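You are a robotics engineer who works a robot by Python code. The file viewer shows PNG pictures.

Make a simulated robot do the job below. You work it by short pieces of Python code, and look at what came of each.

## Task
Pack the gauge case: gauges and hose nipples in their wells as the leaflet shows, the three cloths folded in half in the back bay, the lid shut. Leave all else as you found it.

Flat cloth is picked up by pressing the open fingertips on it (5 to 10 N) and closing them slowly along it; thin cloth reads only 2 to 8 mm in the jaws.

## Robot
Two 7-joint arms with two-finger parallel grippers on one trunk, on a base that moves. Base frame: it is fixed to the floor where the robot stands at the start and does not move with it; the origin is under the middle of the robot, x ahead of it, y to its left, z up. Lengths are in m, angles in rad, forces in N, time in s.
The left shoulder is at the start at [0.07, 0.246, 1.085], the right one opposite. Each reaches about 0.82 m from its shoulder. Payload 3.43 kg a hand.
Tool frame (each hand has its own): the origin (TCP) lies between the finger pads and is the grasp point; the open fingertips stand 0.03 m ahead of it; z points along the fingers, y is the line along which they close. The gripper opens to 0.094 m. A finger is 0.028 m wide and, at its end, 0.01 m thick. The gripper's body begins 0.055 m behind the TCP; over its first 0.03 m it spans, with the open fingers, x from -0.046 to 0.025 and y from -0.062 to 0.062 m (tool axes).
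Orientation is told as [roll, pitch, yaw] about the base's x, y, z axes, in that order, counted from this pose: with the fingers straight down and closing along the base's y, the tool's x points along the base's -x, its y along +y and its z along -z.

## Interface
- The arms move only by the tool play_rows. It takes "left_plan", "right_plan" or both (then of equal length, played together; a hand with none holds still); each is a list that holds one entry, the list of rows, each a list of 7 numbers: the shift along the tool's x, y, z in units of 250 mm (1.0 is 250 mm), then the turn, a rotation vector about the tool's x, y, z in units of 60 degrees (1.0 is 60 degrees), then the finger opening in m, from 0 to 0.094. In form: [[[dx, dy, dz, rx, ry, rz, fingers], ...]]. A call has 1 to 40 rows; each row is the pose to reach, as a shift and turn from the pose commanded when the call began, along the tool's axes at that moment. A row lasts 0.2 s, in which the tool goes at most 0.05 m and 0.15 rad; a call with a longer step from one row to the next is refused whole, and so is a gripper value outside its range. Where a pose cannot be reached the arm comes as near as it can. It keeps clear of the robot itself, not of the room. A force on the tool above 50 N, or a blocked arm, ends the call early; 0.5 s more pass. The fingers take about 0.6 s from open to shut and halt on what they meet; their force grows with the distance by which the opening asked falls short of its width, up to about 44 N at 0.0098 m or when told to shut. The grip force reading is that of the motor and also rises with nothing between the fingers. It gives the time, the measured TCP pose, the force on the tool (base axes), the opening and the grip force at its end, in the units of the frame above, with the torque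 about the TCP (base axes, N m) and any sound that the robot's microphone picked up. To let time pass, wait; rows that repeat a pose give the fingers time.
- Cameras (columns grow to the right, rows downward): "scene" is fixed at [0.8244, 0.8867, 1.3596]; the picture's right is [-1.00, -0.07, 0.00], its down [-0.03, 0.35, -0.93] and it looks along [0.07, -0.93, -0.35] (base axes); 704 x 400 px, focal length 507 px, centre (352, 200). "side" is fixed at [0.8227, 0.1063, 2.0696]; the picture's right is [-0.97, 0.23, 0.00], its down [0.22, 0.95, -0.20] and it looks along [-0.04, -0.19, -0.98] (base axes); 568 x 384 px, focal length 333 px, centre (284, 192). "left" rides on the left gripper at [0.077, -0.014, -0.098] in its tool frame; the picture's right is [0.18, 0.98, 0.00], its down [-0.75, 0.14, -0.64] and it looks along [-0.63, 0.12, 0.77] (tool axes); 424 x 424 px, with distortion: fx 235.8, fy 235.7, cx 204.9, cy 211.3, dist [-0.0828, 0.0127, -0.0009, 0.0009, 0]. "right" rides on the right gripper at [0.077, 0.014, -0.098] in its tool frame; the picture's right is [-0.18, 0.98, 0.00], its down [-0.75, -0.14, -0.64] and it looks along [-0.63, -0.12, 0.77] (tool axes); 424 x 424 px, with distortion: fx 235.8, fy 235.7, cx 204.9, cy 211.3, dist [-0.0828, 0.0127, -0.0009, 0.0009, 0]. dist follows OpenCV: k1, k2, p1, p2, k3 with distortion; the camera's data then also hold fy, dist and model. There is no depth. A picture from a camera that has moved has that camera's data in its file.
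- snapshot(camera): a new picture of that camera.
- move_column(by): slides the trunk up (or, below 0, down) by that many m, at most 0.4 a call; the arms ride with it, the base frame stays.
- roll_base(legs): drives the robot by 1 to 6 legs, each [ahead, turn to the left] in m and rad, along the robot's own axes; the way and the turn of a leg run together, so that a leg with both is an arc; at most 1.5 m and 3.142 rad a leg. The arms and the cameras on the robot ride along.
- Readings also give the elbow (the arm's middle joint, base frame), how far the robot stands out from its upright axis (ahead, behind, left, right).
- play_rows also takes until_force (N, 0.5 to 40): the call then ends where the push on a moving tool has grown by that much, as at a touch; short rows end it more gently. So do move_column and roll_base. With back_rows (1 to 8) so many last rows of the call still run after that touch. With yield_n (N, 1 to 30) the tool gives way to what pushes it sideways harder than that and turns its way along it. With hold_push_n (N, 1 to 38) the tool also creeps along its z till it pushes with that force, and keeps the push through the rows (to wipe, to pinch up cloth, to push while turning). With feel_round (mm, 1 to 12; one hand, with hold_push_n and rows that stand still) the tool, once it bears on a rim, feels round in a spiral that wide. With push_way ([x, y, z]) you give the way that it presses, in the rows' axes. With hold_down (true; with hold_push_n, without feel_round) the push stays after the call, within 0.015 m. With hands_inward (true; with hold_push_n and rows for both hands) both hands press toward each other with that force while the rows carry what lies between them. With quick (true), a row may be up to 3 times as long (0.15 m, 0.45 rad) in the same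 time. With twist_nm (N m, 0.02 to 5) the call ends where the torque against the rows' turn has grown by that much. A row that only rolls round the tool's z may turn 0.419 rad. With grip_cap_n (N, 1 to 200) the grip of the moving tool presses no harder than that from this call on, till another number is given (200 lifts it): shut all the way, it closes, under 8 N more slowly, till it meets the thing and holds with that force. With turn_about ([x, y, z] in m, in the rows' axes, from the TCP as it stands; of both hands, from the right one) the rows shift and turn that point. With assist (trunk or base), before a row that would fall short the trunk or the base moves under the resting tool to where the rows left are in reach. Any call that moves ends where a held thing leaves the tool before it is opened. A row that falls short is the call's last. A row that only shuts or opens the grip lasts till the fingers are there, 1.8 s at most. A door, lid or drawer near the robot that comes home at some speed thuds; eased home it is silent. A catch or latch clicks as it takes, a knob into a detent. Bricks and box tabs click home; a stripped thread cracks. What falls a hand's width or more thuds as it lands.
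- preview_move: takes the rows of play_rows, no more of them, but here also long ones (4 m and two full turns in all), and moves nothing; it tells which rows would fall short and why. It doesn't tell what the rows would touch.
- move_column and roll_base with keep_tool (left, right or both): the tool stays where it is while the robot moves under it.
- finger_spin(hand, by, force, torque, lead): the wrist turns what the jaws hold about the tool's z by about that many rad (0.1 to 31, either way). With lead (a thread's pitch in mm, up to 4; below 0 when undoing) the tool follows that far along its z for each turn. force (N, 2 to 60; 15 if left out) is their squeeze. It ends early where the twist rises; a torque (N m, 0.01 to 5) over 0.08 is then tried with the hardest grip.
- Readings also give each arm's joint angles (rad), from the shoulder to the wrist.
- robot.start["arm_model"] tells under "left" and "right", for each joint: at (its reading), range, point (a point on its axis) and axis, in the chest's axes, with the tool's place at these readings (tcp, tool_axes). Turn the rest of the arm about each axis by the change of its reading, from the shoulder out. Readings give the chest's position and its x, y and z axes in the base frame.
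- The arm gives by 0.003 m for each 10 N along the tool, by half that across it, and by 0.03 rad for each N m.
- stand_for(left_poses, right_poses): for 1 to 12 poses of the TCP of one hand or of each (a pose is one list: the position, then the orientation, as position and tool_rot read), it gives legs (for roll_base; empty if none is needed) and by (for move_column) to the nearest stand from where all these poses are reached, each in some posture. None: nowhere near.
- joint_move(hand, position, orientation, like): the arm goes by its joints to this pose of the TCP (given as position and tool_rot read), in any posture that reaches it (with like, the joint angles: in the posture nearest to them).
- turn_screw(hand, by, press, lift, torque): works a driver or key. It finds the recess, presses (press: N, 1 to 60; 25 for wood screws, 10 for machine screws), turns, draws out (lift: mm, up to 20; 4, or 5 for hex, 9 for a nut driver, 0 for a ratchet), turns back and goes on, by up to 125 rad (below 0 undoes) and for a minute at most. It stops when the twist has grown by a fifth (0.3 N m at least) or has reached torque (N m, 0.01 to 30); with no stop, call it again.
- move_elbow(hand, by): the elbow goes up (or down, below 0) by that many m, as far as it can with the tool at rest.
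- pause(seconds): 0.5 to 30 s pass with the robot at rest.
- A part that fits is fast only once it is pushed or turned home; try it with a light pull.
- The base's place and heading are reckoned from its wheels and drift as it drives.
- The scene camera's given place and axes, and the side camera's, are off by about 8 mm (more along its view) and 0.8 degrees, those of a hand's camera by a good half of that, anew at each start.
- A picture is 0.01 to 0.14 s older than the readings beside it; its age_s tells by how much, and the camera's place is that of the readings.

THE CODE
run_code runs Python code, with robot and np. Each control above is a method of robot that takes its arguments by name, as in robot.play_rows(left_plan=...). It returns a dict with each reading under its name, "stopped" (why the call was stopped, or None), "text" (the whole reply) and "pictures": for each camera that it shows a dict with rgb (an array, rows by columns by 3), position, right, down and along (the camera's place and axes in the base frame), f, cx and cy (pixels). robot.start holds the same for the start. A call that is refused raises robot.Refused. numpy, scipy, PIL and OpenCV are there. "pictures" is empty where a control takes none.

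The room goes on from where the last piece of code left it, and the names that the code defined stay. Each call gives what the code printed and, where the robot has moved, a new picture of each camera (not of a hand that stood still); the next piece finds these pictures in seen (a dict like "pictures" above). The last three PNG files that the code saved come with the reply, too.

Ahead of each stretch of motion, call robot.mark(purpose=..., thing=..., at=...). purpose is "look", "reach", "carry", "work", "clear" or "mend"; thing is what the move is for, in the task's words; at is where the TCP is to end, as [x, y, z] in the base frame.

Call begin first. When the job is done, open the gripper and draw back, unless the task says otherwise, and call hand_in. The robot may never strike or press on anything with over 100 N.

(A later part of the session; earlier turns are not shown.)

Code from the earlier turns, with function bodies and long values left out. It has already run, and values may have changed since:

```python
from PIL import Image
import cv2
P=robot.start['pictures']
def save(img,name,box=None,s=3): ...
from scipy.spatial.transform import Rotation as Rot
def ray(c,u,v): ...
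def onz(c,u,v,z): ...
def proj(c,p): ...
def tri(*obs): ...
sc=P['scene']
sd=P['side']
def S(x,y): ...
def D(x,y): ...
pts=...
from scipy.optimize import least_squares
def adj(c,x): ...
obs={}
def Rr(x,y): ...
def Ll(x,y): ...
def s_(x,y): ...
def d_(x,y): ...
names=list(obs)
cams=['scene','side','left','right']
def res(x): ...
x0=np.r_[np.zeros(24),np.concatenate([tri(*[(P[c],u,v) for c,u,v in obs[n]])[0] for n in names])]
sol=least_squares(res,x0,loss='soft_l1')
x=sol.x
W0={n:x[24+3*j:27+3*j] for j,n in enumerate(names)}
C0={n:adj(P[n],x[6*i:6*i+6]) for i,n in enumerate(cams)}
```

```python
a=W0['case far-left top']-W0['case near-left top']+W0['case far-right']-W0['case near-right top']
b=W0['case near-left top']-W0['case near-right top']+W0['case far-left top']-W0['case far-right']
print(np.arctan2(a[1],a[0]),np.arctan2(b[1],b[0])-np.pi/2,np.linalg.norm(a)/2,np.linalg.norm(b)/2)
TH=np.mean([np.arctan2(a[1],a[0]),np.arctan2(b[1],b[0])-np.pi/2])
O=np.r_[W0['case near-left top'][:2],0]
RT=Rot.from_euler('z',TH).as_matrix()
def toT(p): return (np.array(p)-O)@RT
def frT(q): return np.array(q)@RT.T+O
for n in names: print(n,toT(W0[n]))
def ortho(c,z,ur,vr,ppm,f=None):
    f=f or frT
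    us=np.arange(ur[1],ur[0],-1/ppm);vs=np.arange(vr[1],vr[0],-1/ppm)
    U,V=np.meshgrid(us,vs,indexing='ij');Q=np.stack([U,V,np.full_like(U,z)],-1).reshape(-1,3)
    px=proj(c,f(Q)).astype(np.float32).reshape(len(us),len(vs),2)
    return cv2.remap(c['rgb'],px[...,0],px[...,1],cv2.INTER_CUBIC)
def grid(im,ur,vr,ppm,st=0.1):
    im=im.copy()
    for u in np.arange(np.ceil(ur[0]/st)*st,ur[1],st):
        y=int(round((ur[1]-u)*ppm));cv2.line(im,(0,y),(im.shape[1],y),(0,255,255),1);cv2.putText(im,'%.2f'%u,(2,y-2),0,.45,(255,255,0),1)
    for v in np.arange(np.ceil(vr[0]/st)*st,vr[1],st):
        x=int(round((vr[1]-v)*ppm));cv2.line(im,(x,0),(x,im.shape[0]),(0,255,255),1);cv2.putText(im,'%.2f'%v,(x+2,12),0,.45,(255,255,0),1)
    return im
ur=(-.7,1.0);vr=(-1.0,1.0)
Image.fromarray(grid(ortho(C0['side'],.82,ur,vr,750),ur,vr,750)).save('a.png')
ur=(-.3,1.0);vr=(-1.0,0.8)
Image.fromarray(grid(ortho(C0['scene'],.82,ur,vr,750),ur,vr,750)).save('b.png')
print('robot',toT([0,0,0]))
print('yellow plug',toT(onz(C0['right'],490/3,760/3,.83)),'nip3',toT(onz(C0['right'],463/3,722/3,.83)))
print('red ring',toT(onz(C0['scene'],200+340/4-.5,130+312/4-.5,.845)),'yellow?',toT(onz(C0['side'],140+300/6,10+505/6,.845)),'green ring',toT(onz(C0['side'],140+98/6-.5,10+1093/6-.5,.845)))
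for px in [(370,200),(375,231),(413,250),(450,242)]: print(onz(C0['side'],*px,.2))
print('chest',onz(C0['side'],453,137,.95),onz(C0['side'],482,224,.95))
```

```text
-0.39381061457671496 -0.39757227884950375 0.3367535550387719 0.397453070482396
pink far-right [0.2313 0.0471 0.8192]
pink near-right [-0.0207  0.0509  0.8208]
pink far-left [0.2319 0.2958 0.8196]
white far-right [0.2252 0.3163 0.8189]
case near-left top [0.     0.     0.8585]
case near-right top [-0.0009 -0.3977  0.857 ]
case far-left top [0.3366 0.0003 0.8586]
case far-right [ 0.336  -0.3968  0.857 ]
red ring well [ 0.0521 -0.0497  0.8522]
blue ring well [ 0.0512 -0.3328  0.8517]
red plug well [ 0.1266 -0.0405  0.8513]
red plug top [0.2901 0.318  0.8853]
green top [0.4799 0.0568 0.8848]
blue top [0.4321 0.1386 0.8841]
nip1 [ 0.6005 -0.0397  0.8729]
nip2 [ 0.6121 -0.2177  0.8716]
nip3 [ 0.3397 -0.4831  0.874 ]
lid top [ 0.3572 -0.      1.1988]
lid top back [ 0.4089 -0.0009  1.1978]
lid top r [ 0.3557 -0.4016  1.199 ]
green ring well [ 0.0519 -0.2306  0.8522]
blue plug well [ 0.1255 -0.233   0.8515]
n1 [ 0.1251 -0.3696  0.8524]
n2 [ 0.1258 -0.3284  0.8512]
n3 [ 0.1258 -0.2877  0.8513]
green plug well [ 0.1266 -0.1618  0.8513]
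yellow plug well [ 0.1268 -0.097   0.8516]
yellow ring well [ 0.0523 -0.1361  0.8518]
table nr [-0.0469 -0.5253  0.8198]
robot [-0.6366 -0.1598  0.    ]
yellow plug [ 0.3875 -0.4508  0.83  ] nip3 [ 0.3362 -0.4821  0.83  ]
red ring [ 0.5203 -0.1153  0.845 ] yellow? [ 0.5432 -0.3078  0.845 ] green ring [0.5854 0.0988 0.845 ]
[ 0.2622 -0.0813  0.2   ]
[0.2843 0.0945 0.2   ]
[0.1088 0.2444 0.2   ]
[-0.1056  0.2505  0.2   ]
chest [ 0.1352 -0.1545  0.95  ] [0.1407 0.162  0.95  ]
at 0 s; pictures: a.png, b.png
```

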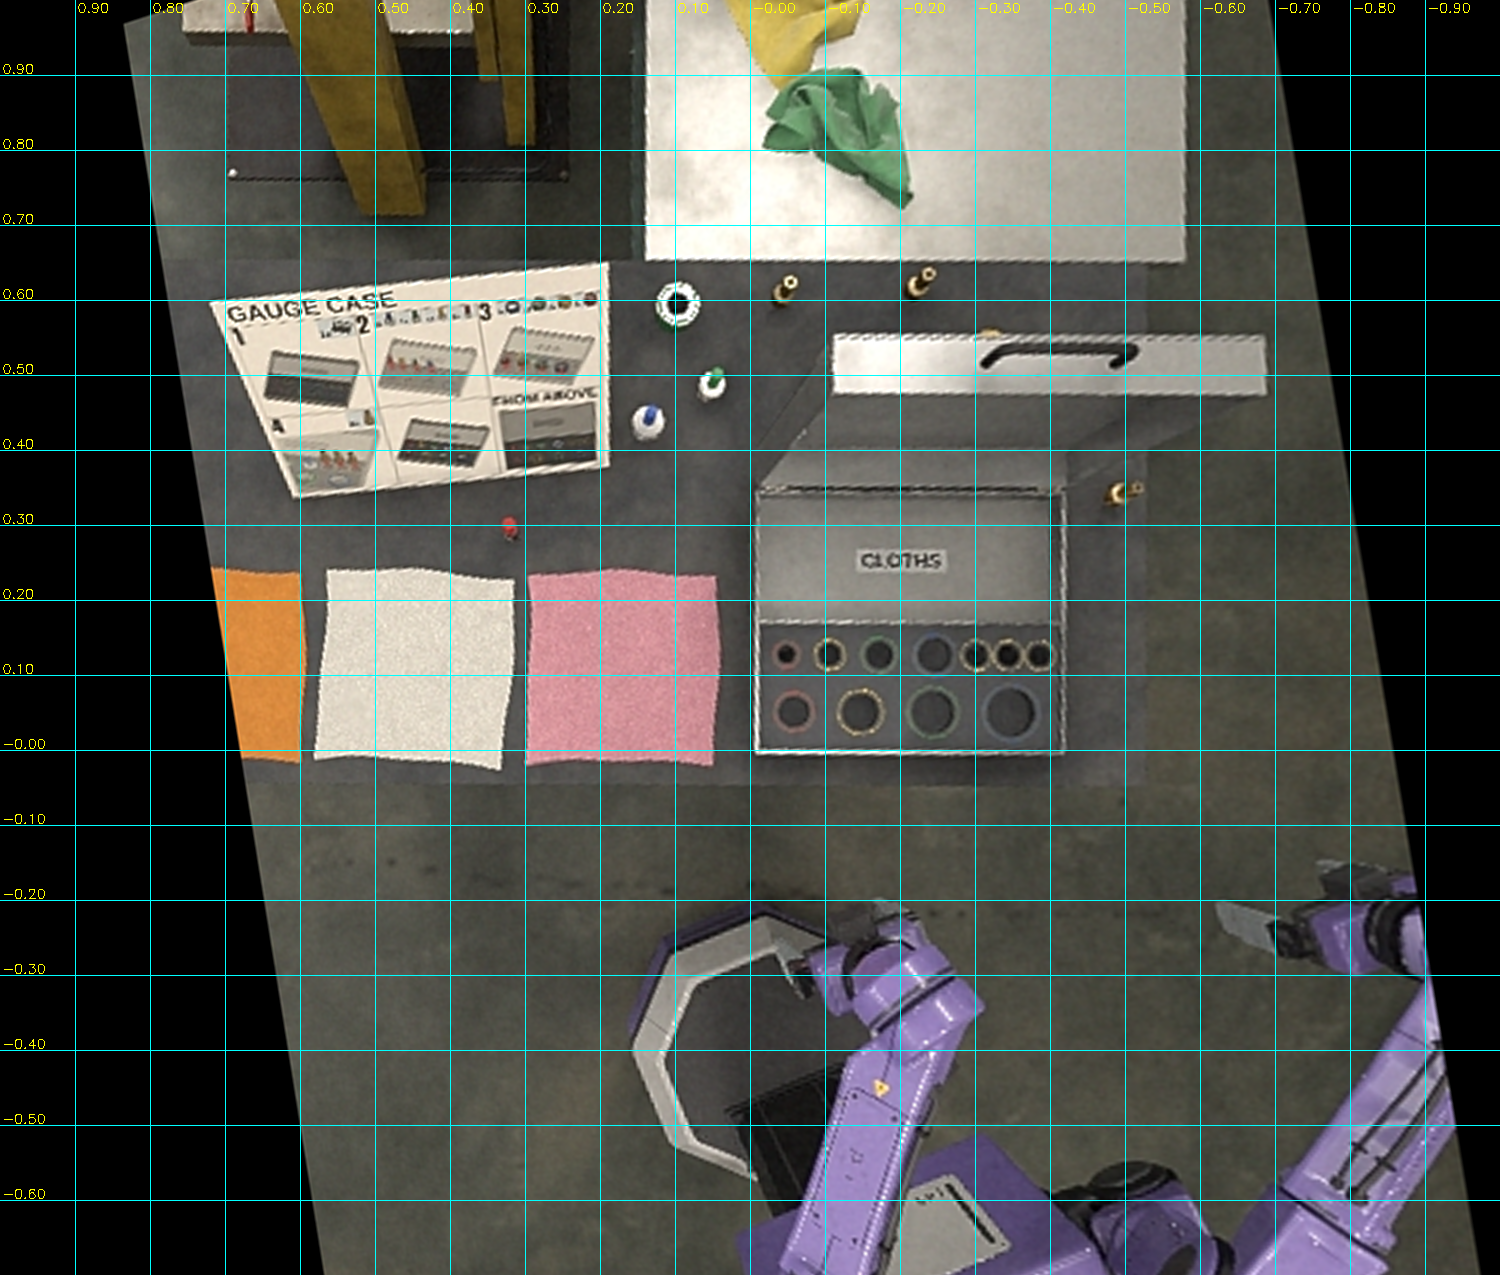

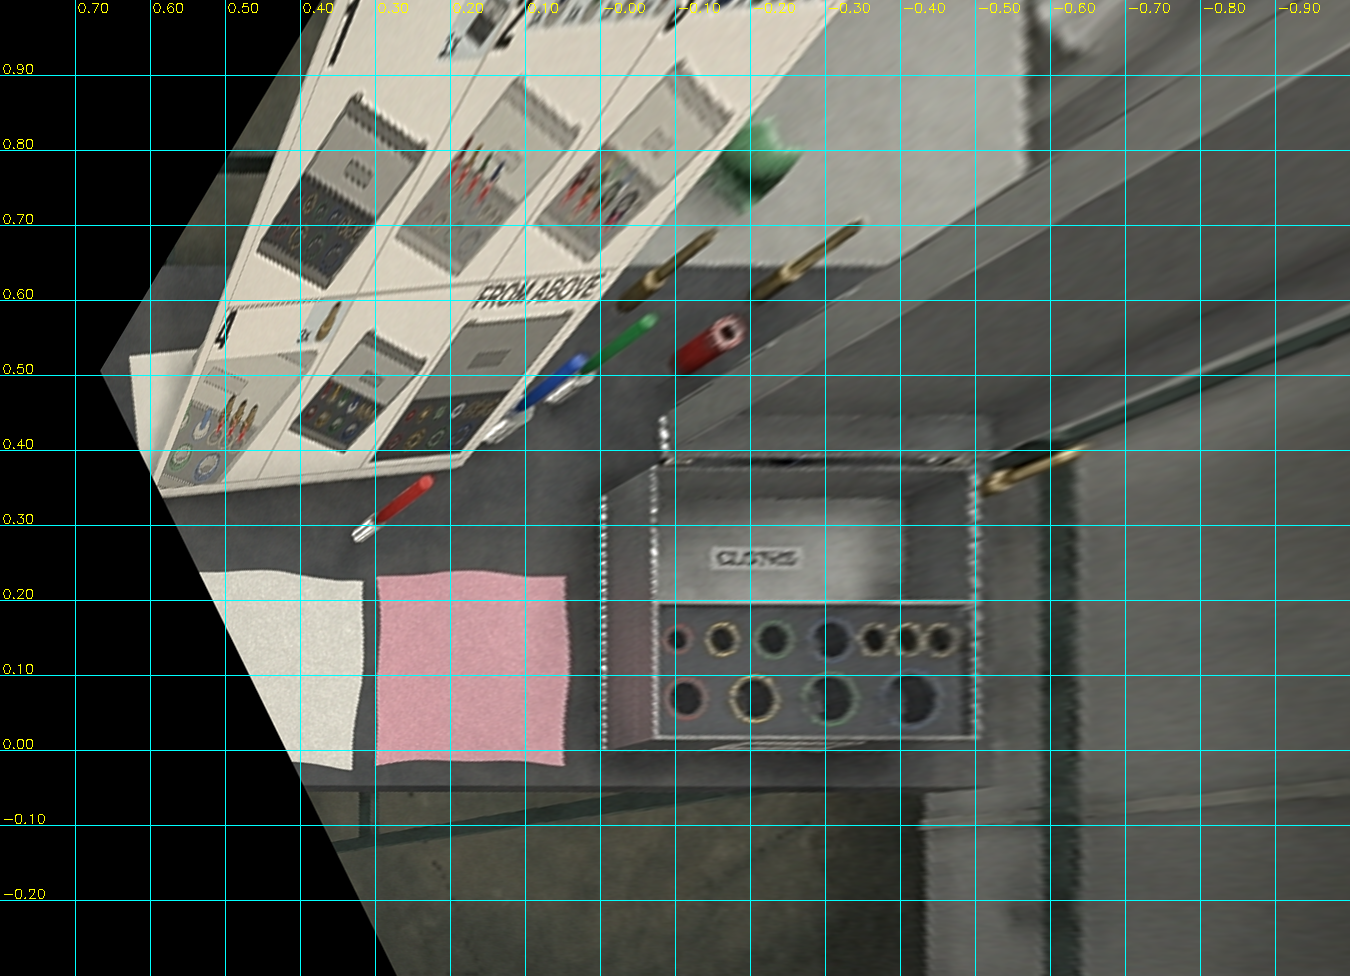

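```python
print('leg foot',toT(onz(C0['left'],285/3,45/3,0)),toT(onz(C0['right'],562/3,185/3,0)),'left leg',toT(onz(C0['left'],950/3,508/3,0)))
print('table left corner',toT(onz(C0['left'],1238/3,843/3,.82)),'orange corner',toT(onz(C0['left'],1175/3,824/3,.82)))
for z in (.1,.15,.2,.25): print('bar',z,toT(onz(C0['left'],212/3,50/3,z)),toT(onz(C0['left'],183/3,178/3,z)),toT(onz(C0['scene'],480,378,z)))
print('leaflet tr',toT(tri((C0['scene'],960/5-.5,140+60/5-.5),(C0['side'],100+146/4-.5,857/4-.5))[0]),'br',toT(tri((C0['scene'],1315/5-.5,140+672/5-.5),(C0['side'],100+428/4-.5,901/4-.5))[0]))
print('handle',toT(tri((C0['scene'],330,62),(C0['side'],140+335/6-.5,10+480/6-.5))[0]),toT(tri((C0['scene'],352,59),(C0['side'],140+388/6-.5,10+258/6-.5))[0]))
print('back bench foot',toT(onz(C0['scene'],665,283,0)),toT(onz(C0['scene'],537,215,0)),'thing',toT(onz(C0['scene'],688,288,0)))
print('pallet',toT(onz(C0['side'],542,86,.1)))
save(P['scene']['rgb'],'a.png',(500,0,704,160),7)
save(P['scene']['rgb'],'b.png',(380,150,704,400),4)
r=robot.preview_move(left_plan=[[[-.2,0,.2,0,0,0,.09],[-.4,0,.4,0,0,.5,.09]]])
print(r)
```

```text
leg foot [ 0.0001 -0.475   0.    ] [-0.0223 -0.4964  0.    ] left leg [-0.0008  0.9217  0.    ]
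table left corner [-0.0457  0.9611  0.82  ] orange corner [-0.0235  0.845   0.82  ]
bar 0.1 [ 0.0383 -0.5261  0.1   ] [ 0.2136 -0.5205  0.1   ] [ 0.0214 -0.58    0.1   ]
bar 0.15 [ 0.0271 -0.5059  0.15  ] [ 0.1949 -0.5006  0.15  ] [ 0.0118 -0.5182  0.15  ]
bar 0.2 [ 0.0159 -0.4858  0.2   ] [ 0.1762 -0.4806  0.2   ] [ 0.0021 -0.4564  0.2   ]
bar 0.25 [ 0.0047 -0.4656  0.25  ] [ 0.1575 -0.4607  0.25  ] [-0.0076 -0.3947  0.25  ]
leaflet tr [0.5293 0.2035 1.0813] br [0.3785 0.1886 0.8227]
handle [ 0.3842 -0.1422  1.2378] [ 0.3827 -0.2567  1.2359]
back bench foot [-0.6701 -1.8759  0.    ] [ 0.0658 -2.5724  0.    ] thing [-0.7735 -1.8692  0.    ]
pallet [-1.3999 -1.0749  0.1   ]
{'stopped': None, 'text': 'every row is in reach', 'every row is in reach': '', 'pictures': {}}
at 0 s; pictures: scene, side, a.png, b.png
```

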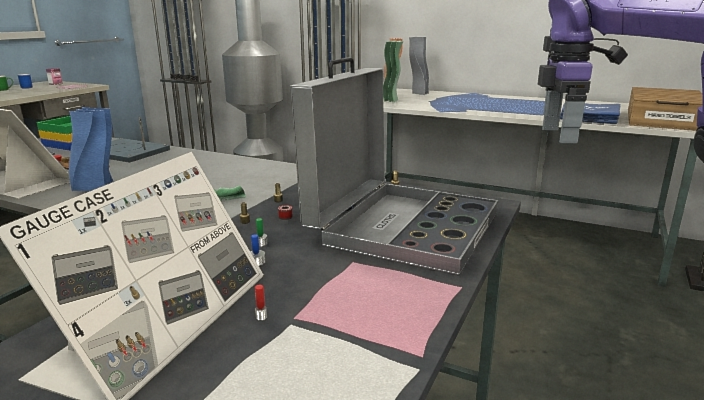

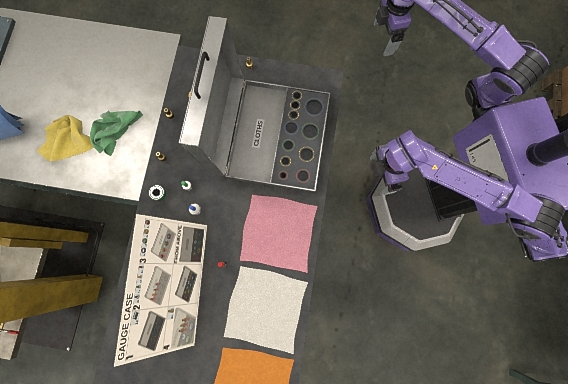

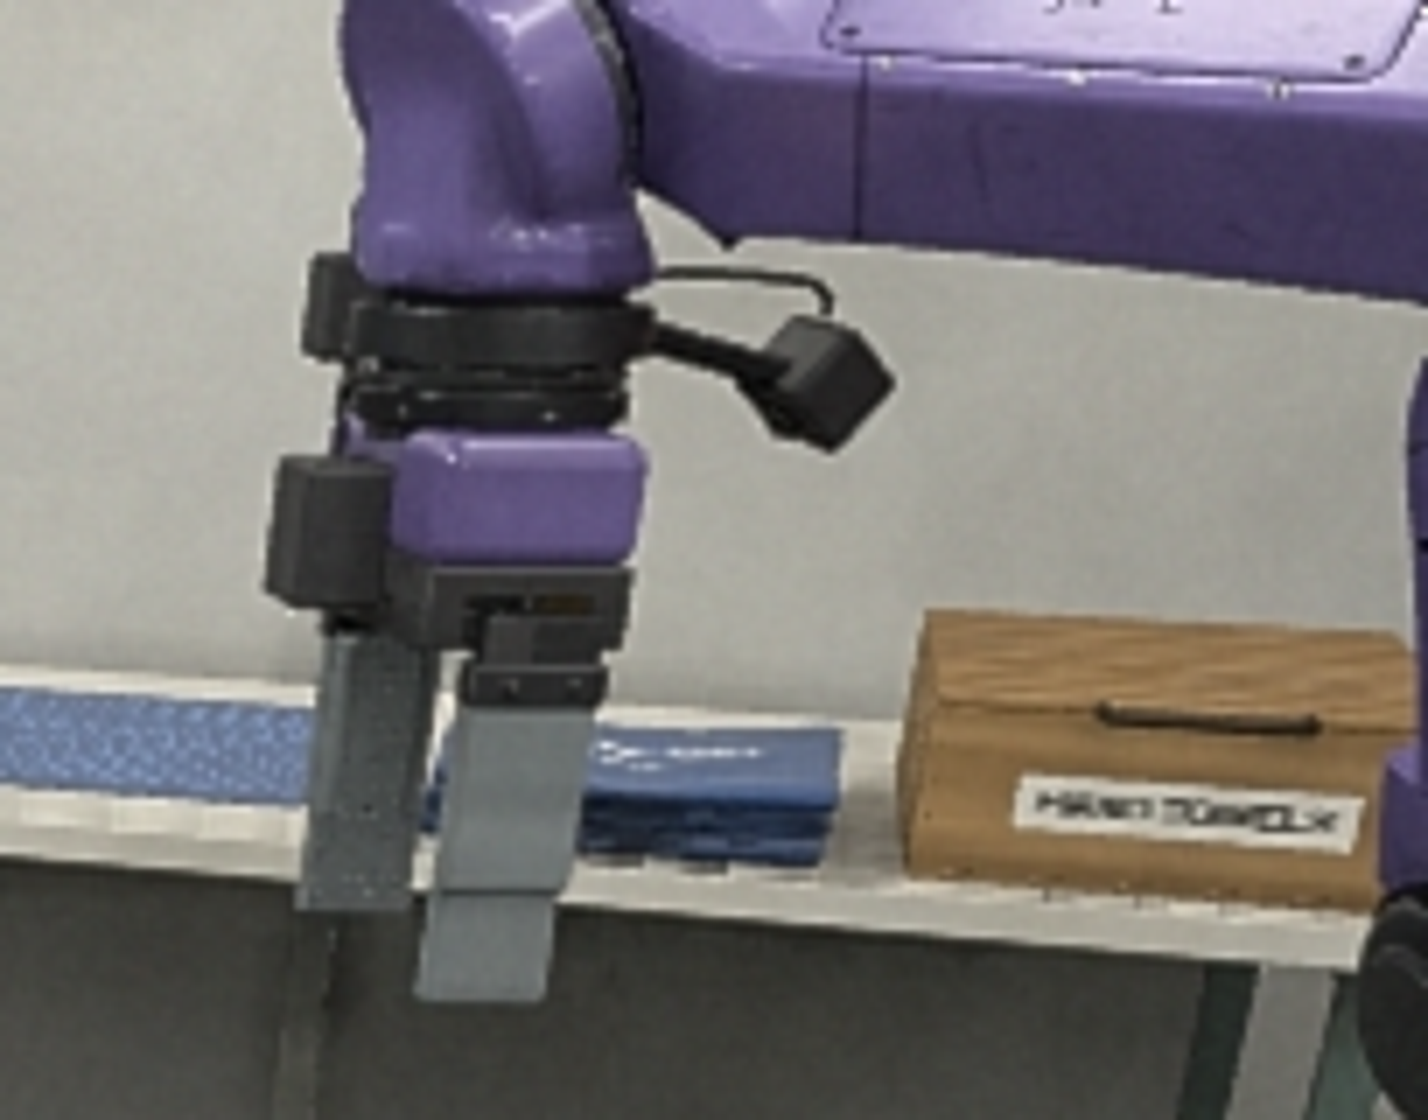

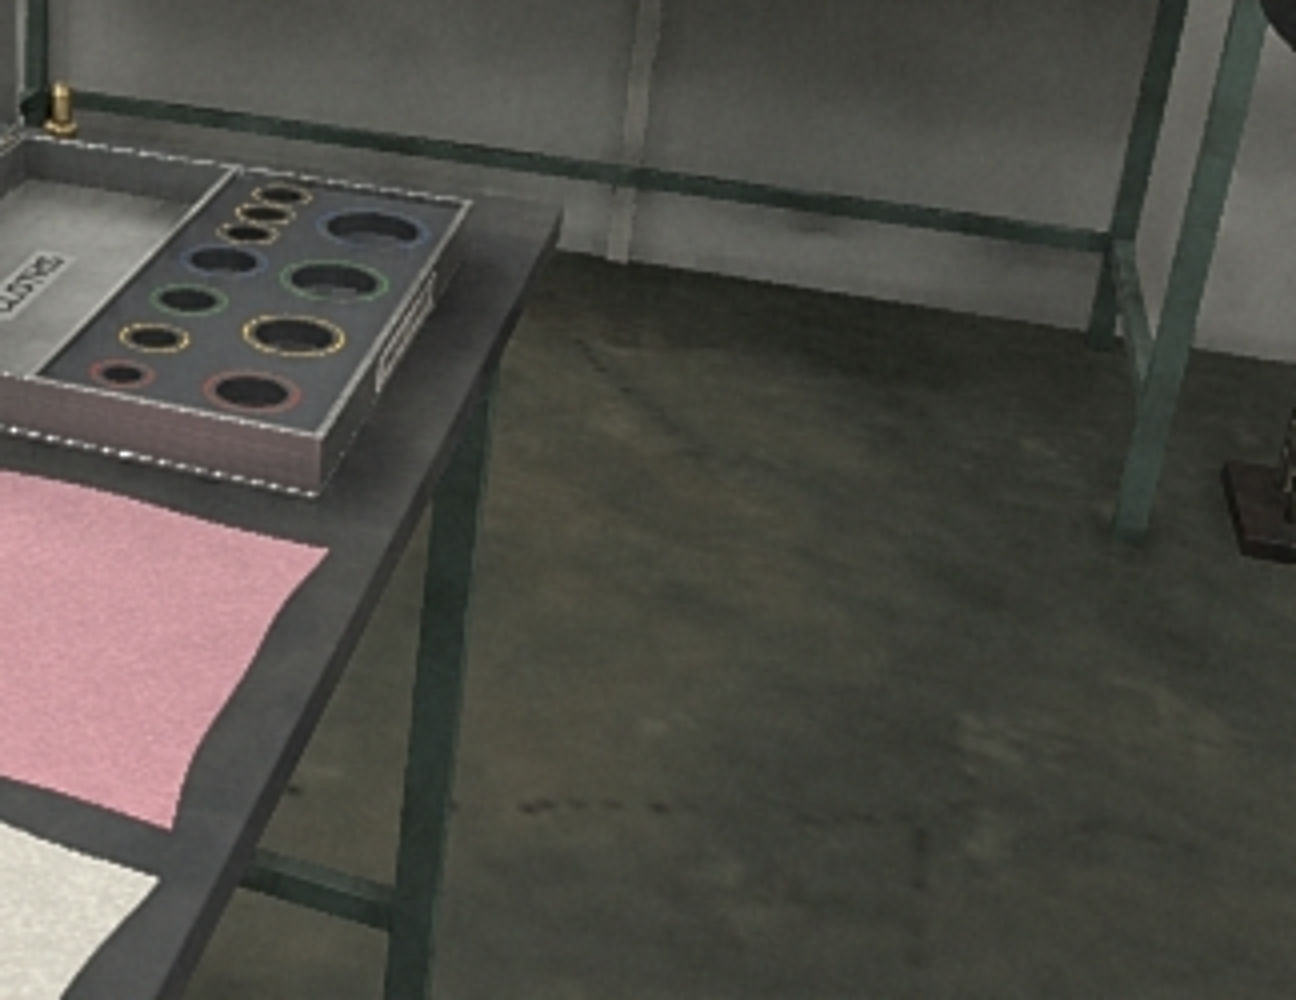

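```python
def sdp(x,y): return (330+x/4-.5,y/4-.5)
for z in (.18,.22,.26): print('column',z,onz(C0['side'],*sdp(435,883),z),onz(C0['side'],*sdp(385,715),z),'base',onz(C0['side'],*sdp(165,790),z),onz(C0['side'],*sdp(340,1000),z),onz(C0['side'],*sdp(478,968),z))
for z in (.85,.9,.95,1.0): print('chest bot',z,onz(C0['side'],*sdp(492,550),z),onz(C0['side'],*sdp(610,897),z))
for z in (1.15,1.2,1.25,1.3): print('chest top',z,onz(C0['side'],*sdp(660,437),z),onz(C0['side'],*sdp(860,390),z),onz(C0['side'],*sdp(825,618),z))
save(P['side']['rgb'],'a.png',(400,120,520,260),9)
AM=robot.start['arm_model']
def rv(a,t):
    K=np.array([[0,-a[2],a[1]],[a[2],0,-a[0]],[-a[1],a[0],0]]);return np.eye(3)+np.sin(t)*K+(1-np.cos(t))*K@K
ARM={}
for h in('left','right'):
    m=AM[h];ax=np.array(m['axis']);ax/=np.linalg.norm(ax,axis=1)[:,None]
    Rt=np.array(m['tool_axes']).T;Rt=Rot.from_matrix(Rt).as_matrix()
    ARM[h]=dict(q0=np.array(m['at']),pt=np.array(m['point']),ax=ax,tcp=np.array(m['tcp']),R=Rt,rng=np.array(m['range']))
def fk(h,q):
    A=ARM[h];R=np.eye(3);t=np.zeros(3);ps=[];axs=[]
    for i in range(7):
        ps.append(R@A['pt'][i]+t);axs.append(R@A['ax'][i])
        Ri=rv(A['ax'][i],q[i]-A['q0'][i]);ti=A['pt'][i]-Ri@A['pt'][i]
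        t=R@ti+t;R=R@Ri
    return R@A['tcp']+t,R@A['R'],np.array(ps),np.array(axs)
def ikstep(h,q,p,R,qref=None,n=30,k=0.0):
    q=np.array(q,float);A=ARM[h]
    for it in range(n):
        t,Rc,ps,axs=fk(h,q)
        e=np.r_[p-t,0.3*Rot.from_matrix(R@Rc.T).as_rotvec()]
        if np.linalg.norm(e)<2e-4 and (k==0 or it>8): break
        J=np.vstack([np.cross(axs,t-ps).T,0.3*axs.T])
        w=np.ones(7)
        for _ in range(3):
            Jw=J*w;Ji=Jw.T@np.linalg.inv(Jw@Jw.T+1e-4*np.eye(6));dq=w*(Ji@e)
            if qref is not None and k>0: dq+=w*((np.eye(7)-Ji@Jw)@(k*(qref-q)))
            bad=((q+dq>A['rng'][:,1]-.03)&(dq>0))|((q+dq<A['rng'][:,0]+.03)&(dq<0))
            if not (bad&(w>0)).any(): break
            w[bad]=0
        s=np.abs(dq).max()
        if s>.3: dq*=.3/s
        q=np.clip(q+dq,A['rng'][:,0]+.02,A['rng'][:,1]-.02)
    t,Rc,ps,axs=fk(h,q)
    return q,np.linalg.norm(p-t),np.linalg.norm(Rot.from_matrix(R@Rc.T).as_rotvec())
for h in ARM:
    for q4 in (.035,.3,.6,1.0,2.5):
        q=ARM[h]['q0'].copy();q[3]=q4;t,R,ps,axs=fk(h,q);print(h,q4,np.linalg.norm(ps[5]-ps[1]))
print(fk('left',np.array([0,0,0,.04,0,0,0]))[:3])
print(fk('left',np.array([1.57,0,0,.5,0,0,0]))[:3])
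```

```text
column 0.18 [-0.0901  0.1196  0.18  ] [-0.0972 -0.1315  0.18  ] base [ 0.2471 -0.0992  0.18  ] [0.0921 0.2451 0.18  ] [-0.1109  0.248   0.18  ]
column 0.22 [-0.0708  0.1194  0.22  ] [-0.0778 -0.1264  0.22  ] base [ 0.2592 -0.0948  0.22  ] [0.1075 0.2423 0.22  ] [-0.0912  0.2451  0.22  ]
column 0.26 [-0.0515  0.1192  0.26  ] [-0.0583 -0.1213  0.26  ] base [ 0.2713 -0.0904  0.26  ] [0.1229 0.2394 0.26  ] [-0.0715  0.2422  0.26  ]
chest bot 0.85 [ 0.076  -0.1785  0.85  ] [0.0798 0.1658 0.85  ]
chest bot 0.9 [ 0.1065 -0.1667  0.9   ] [0.1101 0.1635 0.9   ]
chest bot 0.95 [ 0.137  -0.1549  0.95  ] [0.1404 0.1612 0.95  ]
chest bot 1.0 [ 0.1675 -0.1432  1.    ] [0.1707 0.1589 1.    ]
chest top 1.15 [ 0.1083 -0.1629  1.15  ] [-0.0512 -0.1638  1.15  ] [ 0.0407 -0.0028  1.15  ]
chest top 1.2 [ 0.1469 -0.1481  1.2   ] [-0.0039 -0.149   1.2   ] [0.083  0.0033 1.2   ]
chest top 1.25 [ 0.1856 -0.1334  1.25  ] [ 0.0434 -0.1342  1.25  ] [0.1253 0.0094 1.25  ]
chest top 1.3 [ 0.2242 -0.1186  1.3   ] [ 0.0907 -0.1194  1.3   ] [0.1676 0.0154 1.3   ]
left 0.035 0.6248732270948969
left 0.3 0.6258364768899679
left 0.6 0.6137617714453465
left 1.0 0.576433375128928
left 2.5 0.2566833453668823
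right 0.035 0.6250309600572982
right 0.3 0.6259631951405618
right 0.6 0.6138509427109038
right 1.0 0.5764699241649747
right 2.5 0.25653699749480136
(array([ 0.049 ,  0.2463, -0.8146]), array([[-0.9992, -0.    , -0.0396],
       [-0.    ,  1.    , -0.0001],
       [ 0.0396, -0.0001, -0.9992]]), array([[ 0.0698,  0.1772,  0.0001],
       [ 0.0698,  0.2464,  0.0001],
       [ 0.0698,  0.2463, -0.0868],
       [ 0.0402,  0.2464, -0.2894],
       [ 0.0656,  0.2464, -0.3975],
       [ 0.0566,  0.2463, -0.6248],
       [ 0.0544,  0.2464, -0.6797]]))
(array([ 0.8336,  0.2463, -0.2554]), array([[-0.4798, -0.    ,  0.8774],
       [-0.0001,  1.    , -0.0001],
       [-0.8774, -0.0001, -0.4798]]), array([[ 0.0698,  0.1772,  0.0001],
       [ 0.0698,  0.2464,  0.0001],
       [ 0.1567,  0.2464,  0.    ],
       [ 0.3593,  0.2464, -0.0297],
       [ 0.4674,  0.2464, -0.055 ],
       [ 0.6669,  0.2463, -0.1642],
       [ 0.7152,  0.2464, -0.1906]]))
at 0 s; pictures: a.png
```

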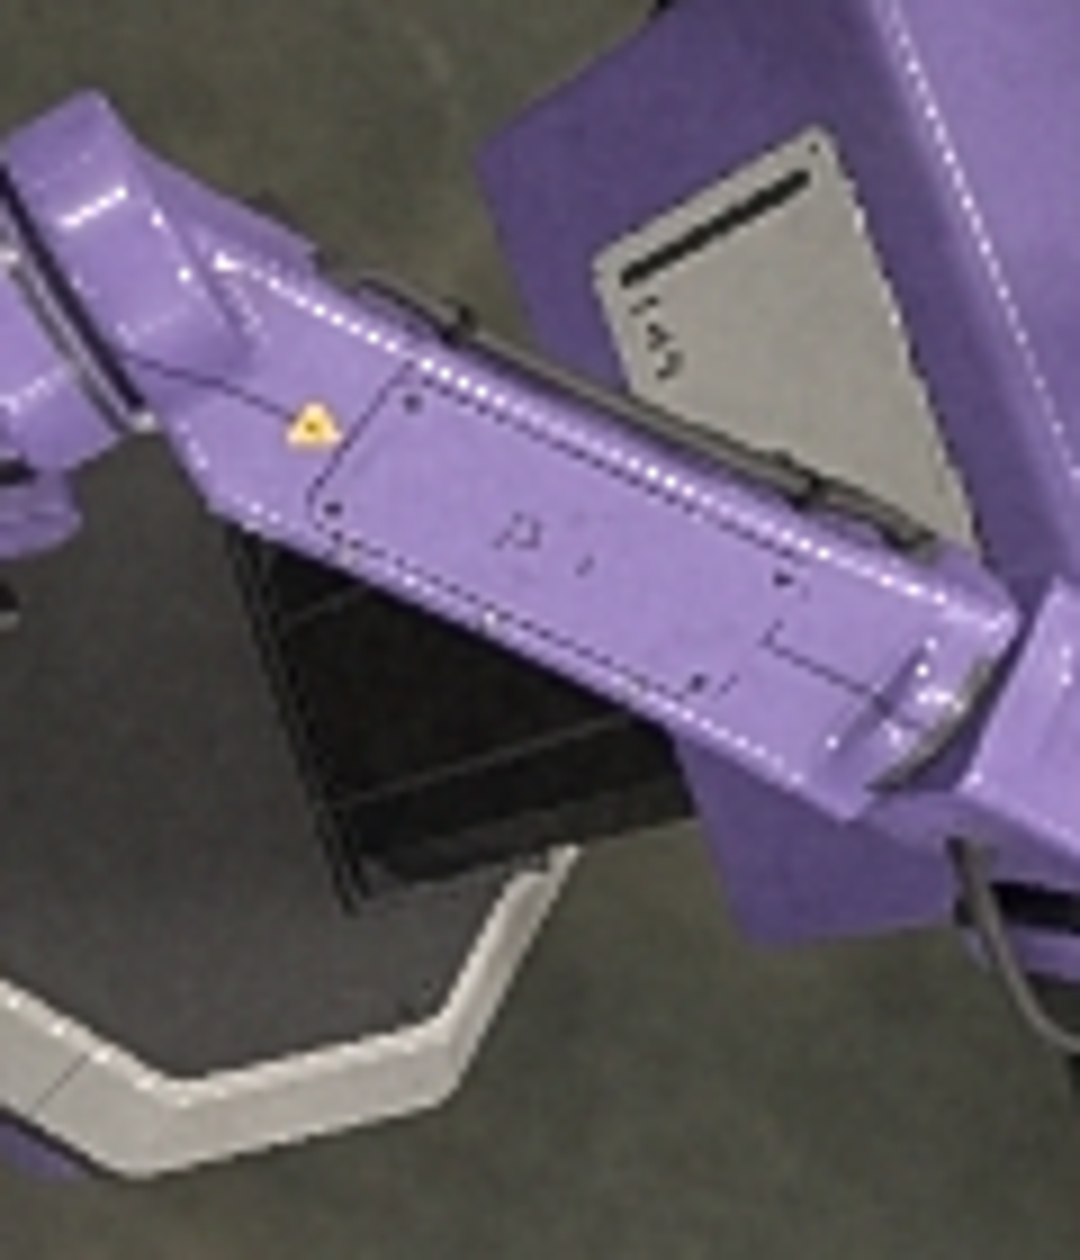

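```python
R0=np.diag([-1.,1,-1])
def rpy2R(r): return Rot.from_euler('xyz',r).as_matrix()@R0
def R2rpy(R): return Rot.from_matrix(R@R0.T).as_euler('xyz')
def boxpts(b):
    return np.array([[x,y,z] for x in b[0] for y in b[1] for z in b[2]])
EDG=[(0,1),(2,3),(4,5),(6,7),(0,2),(1,3),(4,6),(5,7),(0,4),(1,5),(2,6),(3,7)]
def handboxes(h,op):
    s=-1 if h=='left' else 1
    return [((-.025,.025),(-.056,.056),(-.105,-.058)),((-.046,-.025),(-.016,.016),(-.098,-.058)),
      ((-.016,.016),(op/2,op/2+.018),(-.06,.005)),((-.016,.016),(-op/2-.018,-op/2),(-.06,.005)),
      ((-.014,.014),(op/2,op/2+.010),(.005,.03)),((-.014,.014),(-op/2-.010,-op/2),(.005,.03)),
      ((.068,.102),(s*.014-.018,s*.014+.018),(-.124,-.09)),((-.04,.038),(-.038,.038),(-.15,-.105))]
def overlay(c,box,s,items,name):
    im=np.array(Image.fromarray(c['rgb']).crop(box).resize((int((box[2]-box[0])*s),int((box[3]-box[1])*s)),Image.BICUBIC))
    for pts_,col,closed in items:
        px=(proj(c,np.array(pts_))+.5-np.array(box[:2]))*s
        cv2.polylines(im,[np.round(px*16).astype(np.int32)],closed,col,1,cv2.LINE_AA,4)
    Image.fromarray(im).save(name)
st=robot.start
it=[]
for h in('left','right'):
  for b in handboxes(h,.094):
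    p=boxpts(b)@rpy2R(st[h+'_tool_rot']).T+st[h+'_position']
    it+=[(p[list(e)],(0,255,0),False) for e in EDG]
overlay(C0['scene'],(520,0,650,160),8,it,'a.png')
overlay(C0['side'],(350,0,450,200),7,it,'b.png')
overlay(C0['left'],(0,0,424,424),3,[i for i in it[24:72]],'c.png')
```

```text
at 0 s; pictures: a.png, b.png, c.png
```

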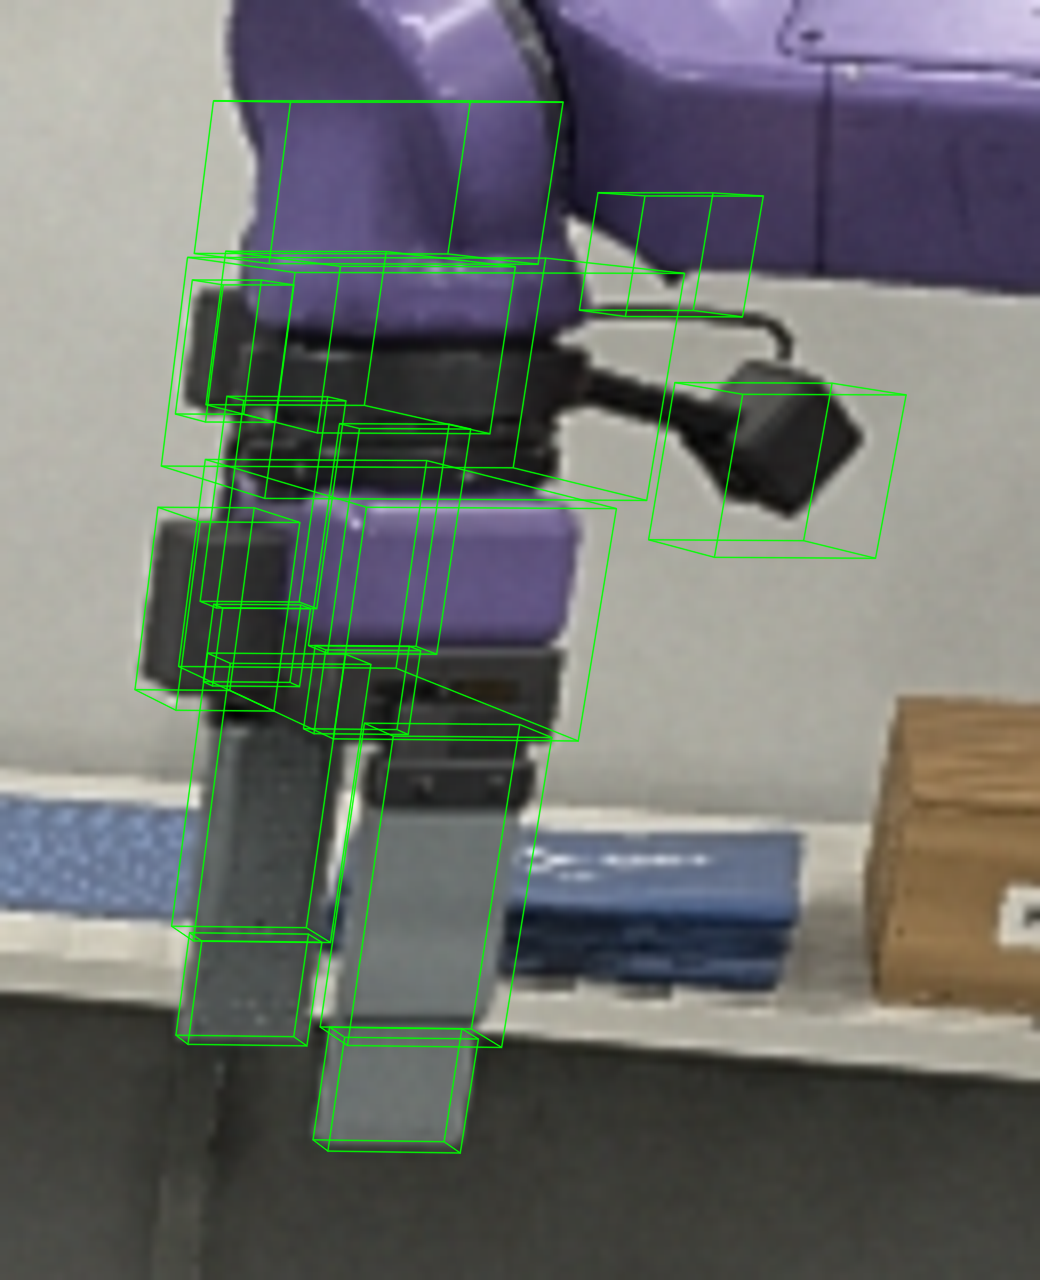

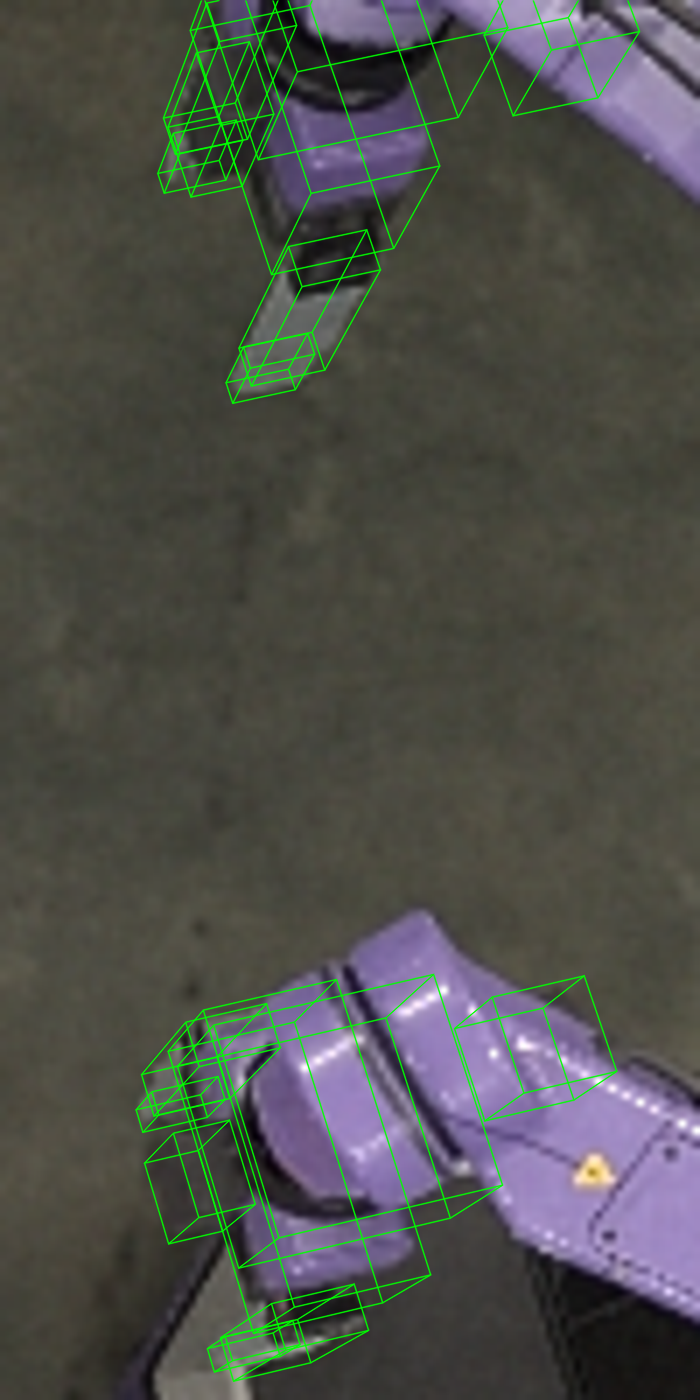

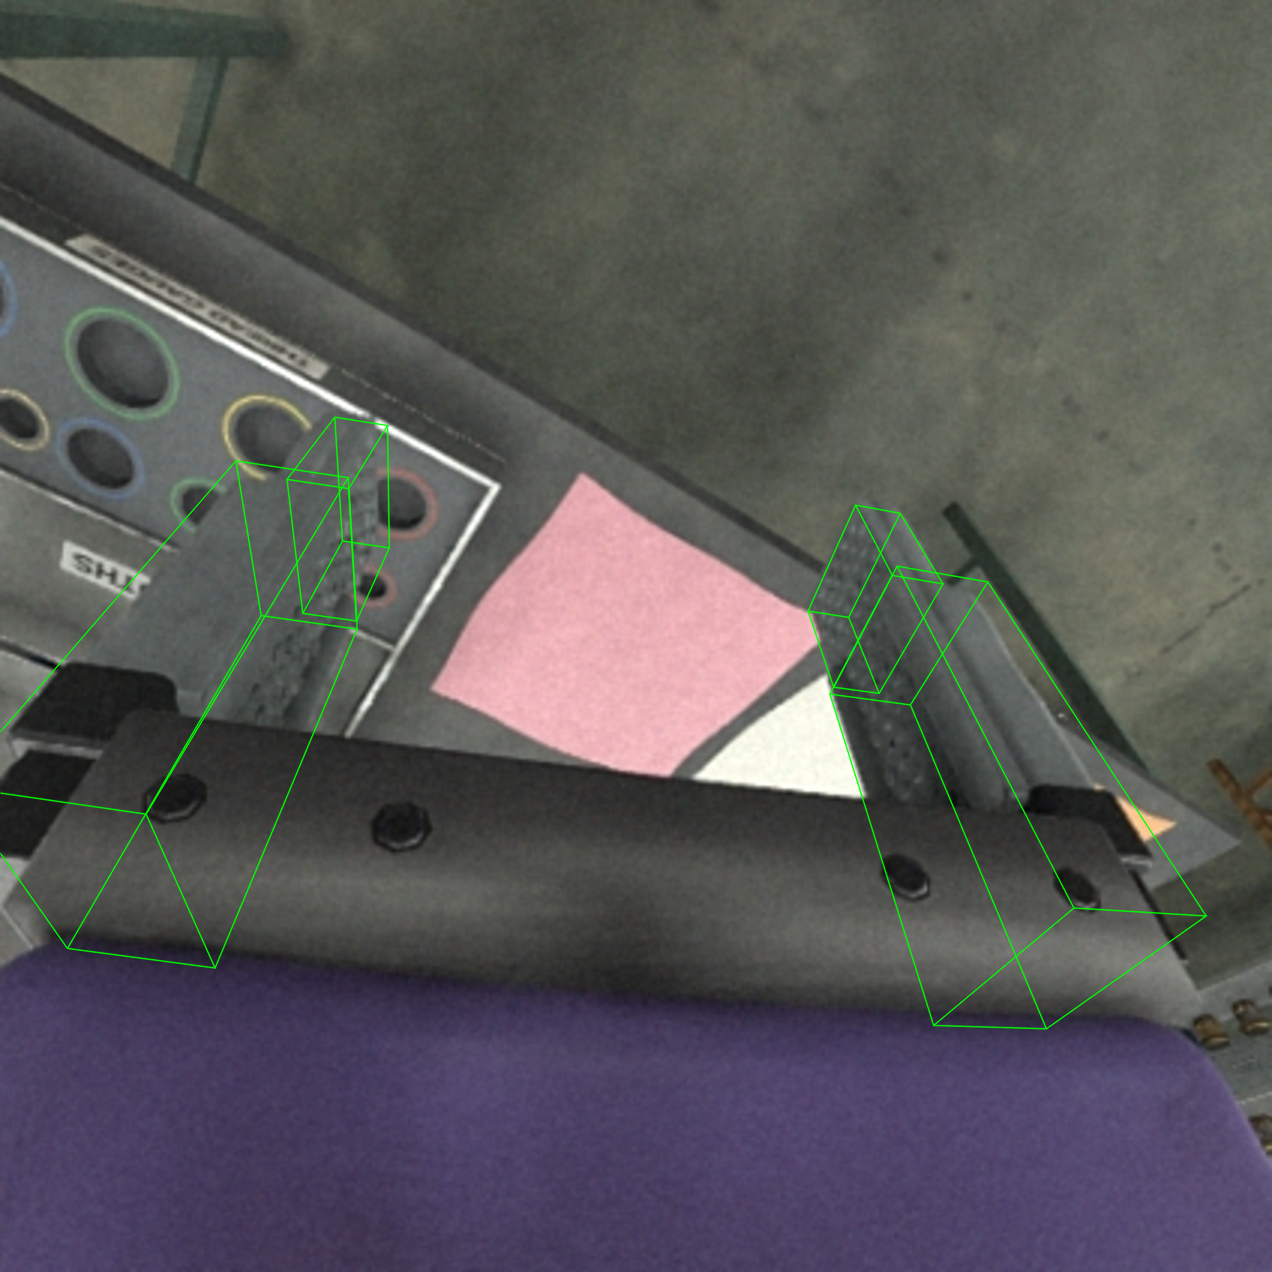

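```python
from scipy.spatial.transform import Slerp
from scipy.ndimage import gaussian_filter1d
D2R=np.pi/180
def Rz(a): return rv([0,0,1],a)
def toolR(yaw,tilt=0,roll=0): return Rz(yaw*D2R)@rv([0,1,0],-tilt*D2R)@rv([1,0,0],roll*D2R)@R0
TZ=.82
# obstacles in table axes: (centre, half, R)
def bx(u,v,z,R=np.eye(3)): return (np.array([np.mean(u),np.mean(v),np.mean(z)]),np.array([np.ptp(u),np.ptp(v),np.ptp(z)])/2,R)
Rl=rv([0,1,0],3.2*D2R)
OB={'table':bx((-.047,.653),(-.525,.96),(.78,TZ)),'case':bx((0,.338),(-.399,0),(TZ,.859)),
 'lid':(np.array([.374,-.2,1.029]),np.array([.027,.201,.171]),Rl),'handle':bx((.377,.39),(-.265,-.135),(1.2,1.243))}
la=np.array([.3785,.1886,.8227]);lb=np.array([.5293,.2035,1.0813]);lz=(lb-la)/np.linalg.norm(lb-la)
ly=np.array([-.1,1,0.]);ly-=lz*(ly@lz);ly/=np.linalg.norm(ly);lx=np.cross(ly,lz)
OB['leaflet']=((la+lb)/2+ly*.21+lx*.003,np.array([.005,.21,.152]),np.c_[lx,ly,lz])
IT={'rp':(.290,.318,.01,.066),'gp':(.480,.057,.016,.066),'bp':(.432,.139,.019,.066),'yp':(.3875,-.451,.013,.066),
    'rr':(.520,-.115,.019,.026),'gr':(.585,.099,.028,.026),'yr':(.52,-.31,.024,.026),'n1':(.6005,-.040,.012,.054),'n2':(.612,-.218,.012,.054),'n3':(.338,-.483,.012,.054)}
def sdbox(p,b):
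    q=np.abs((p-b[0])@b[2])-b[1];return np.linalg.norm(np.maximum(q,0),axis=1)+np.minimum(q.max(1),0)
def surf(b,st=.009):
    g=[np.linspace(a,c,max(2,int(np.ceil((c-a)/st))+1)) for a,c in b];G=np.stack(np.meshgrid(*g,indexing='ij'),-1)
    m=np.ones(G.shape[:3],bool);m[1:-1,1:-1,1:-1]=False;return G[m]
_hp={}
def handpts(h,op):
    k=(h,round(op,3))
    if k not in _hp:
        B=handboxes(h,op);B[0]=((-.025,.025),(-.052,.052),(-.105,-.055));B[7]=((-.042,.034),(-.03,.03),(-.15,-.105))
        _hp[k]=(np.vstack([surf(b,.012) for b in (B[0],B[1],B[6],B[7])]),np.vstack([surf(b) for b in B[2:6]]))
    return _hp[k]
def clear_hand(h,p,R,op,skip=()):
    body,fing=handpts(h,op);body=body@R.T+p;fing=fing@R.T+p;al=np.vstack([body,fing]);out={}
    for k,b in OB.items():
        if k in skip: continue
        out[k]=sdbox(body if k in('table','case') else al,b).min()
    for k,(u,v,r,hh) in IT.items():
        if k in skip: continue
        dr=np.hypot(al[:,0]-u,al[:,1]-v)-r;dz=al[:,2]-TZ-hh
        out[k]=(np.hypot(np.maximum(dr,0),np.maximum(dz,0))+np.minimum(np.maximum(dr,dz),0)).min()
    return out
def armpts(h,q):
    t,R,ps,axs=fk(h,q);s=np.linspace(0,1,8)[:,None]
    el2=ps[3]+(ps[2]-ps[1])/np.linalg.norm(ps[2]-ps[1])*0
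    up=ps[1]+(ps[2]-ps[1])/np.linalg.norm(ps[2]-ps[1])*.29
    P_=np.vstack([ps[1]+s*(up-ps[1]),ps[3:4],ps[4]+s*(ps[5]-ps[4]),ps[5]+(ps[6]-ps[5])*.6])
    r=np.r_[[.07]*2,[.06]*6,.06,[.048]*6,.052,.05,.04];return P_,r
def chestT(B): return np.array([B[0],B[1],B[3]]),Rz(B[2]*D2R)
def clear_arm(h,q,B):
    c,Rb=chestT(B);P_,r=armpts(h,q);P_=P_@Rb.T+c
    return {k:(sdbox(P_,b)-r).min() for k,b in OB.items()}
def worst(d):
    k=min(d,key=d.get);return k,round(float(d[k]),3)
def sim(h,q,B,path,skip=(),k=0,qref=None):
    c,Rb=chestT(B);wa=('',9);wh=('',9);we=0;Q=[]
    for p,R,op in path:
        q,e,er=ikstep(h,q,(p-c)@Rb,Rb.T@R,qref,k=k);we=max(we,e,er*.3);Q.append(q)
        a=worst(clear_arm(h,q,B));b=worst(clear_hand(h,p,R,op,skip))
        if a[1]<wa[1]:wa=a
        if b[1]<wh[1]:wh=b
    return np.array(Q),round(we,4),wa,wh
for name,h,z,op in(('bp','left',.887,.04),('gp','left',.887,.04),('rp','left',.887,.04),('yp','right',.887,.036),('gr','left',.862,.085)):
    print(name)
    for tilt in(0,10,20):
        print(tilt,[ (y,)+worst(clear_hand(h,np.r_[IT[name][:2],z],toolR(y,tilt),op,(name,'table','case')+(('gp','bp') if name=='gr' else ()))) for y in range(-90,121,30)])
```

```text
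bp
0 [(-90, 'leaflet', 0.022), (-60, 'leaflet', 0.01), (-30, 'leaflet', 0.004), (0, 'leaflet', 0.004), (30, 'leaflet', 0.013), (60, 'leaflet', 0.01), (90, 'leaflet', 0.01), (120, 'leaflet', 0.01)]
10 [(-90, 'leaflet', 0.01), (-60, 'leaflet', -0.001), (-30, 'leaflet', 0.004), (0, 'leaflet', 0.004), (30, 'leaflet', 0.013), (60, 'lid', 0.016), (90, 'leaflet', 0.022), (120, 'leaflet', 0.021)]
20 [(-90, 'leaflet', -0.001), (-60, 'leaflet', -0.003), (-30, 'leaflet', 0.004), (0, 'leaflet', 0.011), (30, 'leaflet', 0.013), (60, 'lid', 0.002), (90, 'leaflet', 0.028), (120, 'leaflet', 0.031)]
gp
0 [(-90, 'leaflet', 0.038), (-60, 'lid', 0.046), (-30, 'lid', 0.041), (0, 'lid', 0.024), (30, 'lid', -0.002), (60, 'lid', 0.025), (90, 'lid', 0.042), (120, 'lid', 0.046)]
10 [(-90, 'leaflet', 0.019), (-60, 'leaflet', 0.044), (-30, 'lid', 0.037), (0, 'lid', 0.024), (30, 'lid', -0.015), (60, 'lid', 0.017), (90, 'lid', 0.032), (120, 'lid', 0.046)]
20 [(-90, 'leaflet', 0.002), (-60, 'leaflet', 0.032), (-30, 'lid', 0.037), (0, 'lid', 0.023), (30, 'lid', -0.027), (60, 'lid', 0.01), (90, 'lid', 0.03), (120, 'lid', 0.046)]
rp
0 [(-90, 'leaflet', 0.053), (-60, 'leaflet', 0.052), (-30, 'leaflet', 0.055), (0, 'leaflet', 0.066), (30, 'leaflet', 0.059), (60, 'leaflet', 0.052), (90, 'leaflet', 0.053), (120, 'leaflet', 0.052)]
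10 [(-90, 'leaflet', 0.053), (-60, 'leaflet', 0.051), (-30, 'leaflet', 0.053), (0, 'leaflet', 0.063), (30, 'leaflet', 0.056), (60, 'leaflet', 0.051), (90, 'leaflet', 0.054), (120, 'leaflet', 0.053)]
20 [(-90, 'leaflet', 0.053), (-60, 'leaflet', 0.052), (-30, 'leaflet', 0.052), (0, 'leaflet', 0.061), (30, 'leaflet', 0.054), (60, 'leaflet', 0.051), (90, 'leaflet', 0.053), (120, 'leaflet', 0.05)]
yp
0 [(-90, 'lid', -0.017), (-60, 'lid', -0.026), (-30, 'lid', -0.007), (0, 'lid', -0.002), (30, 'lid', -0.008), (60, 'lid', -0.001), (90, 'lid', 0.004), (120, 'lid', -0.001)]
10 [(-90, 'lid', -0.016), (-60, 'lid', -0.027), (-30, 'lid', -0.016), (0, 'lid', -0.002), (30, 'lid', -0.003), (60, 'lid', 0.011), (90, 'n3', 0.011), (120, 'lid', 0.011)]
20 [(-90, 'lid', -0.024), (-60, 'lid', -0.026), (-30, 'lid', -0.021), (0, 'lid', -0.002), (30, 'lid', 0.003), (60, 'lid', 0.016), (90, 'n3', 0.011), (120, 'n3', 0.012)]
gr
0 [(-90, 'leaflet', 0.061), (-60, 'leaflet', 0.035), (-30, 'leaflet', 0.048), (0, 'n1', 0.067), (30, 'n1', 0.067), (60, 'n1', 0.087), (90, 'leaflet', 0.078), (120, 'leaflet', 0.087)]
10 [(-90, 'leaflet', 0.068), (-60, 'leaflet', 0.024), (-30, 'leaflet', 0.036), (0, 'n1', 0.067), (30, 'n1', 0.065), (60, 'n1', 0.071), (90, 'n1', 0.06), (120, 'n1', 0.072)]
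20 [(-90, 'leaflet', 0.062), (-60, 'leaflet', 0.026), (-30, 'leaflet', 0.026), (0, 'n1', 0.067), (30, 'n1', 0.063), (60, 'n1', 0.056), (90, 'n1', 0.038), (120, 'n1', 0.055)]
at 0 s; pictures: none, as the robot has not moved
```

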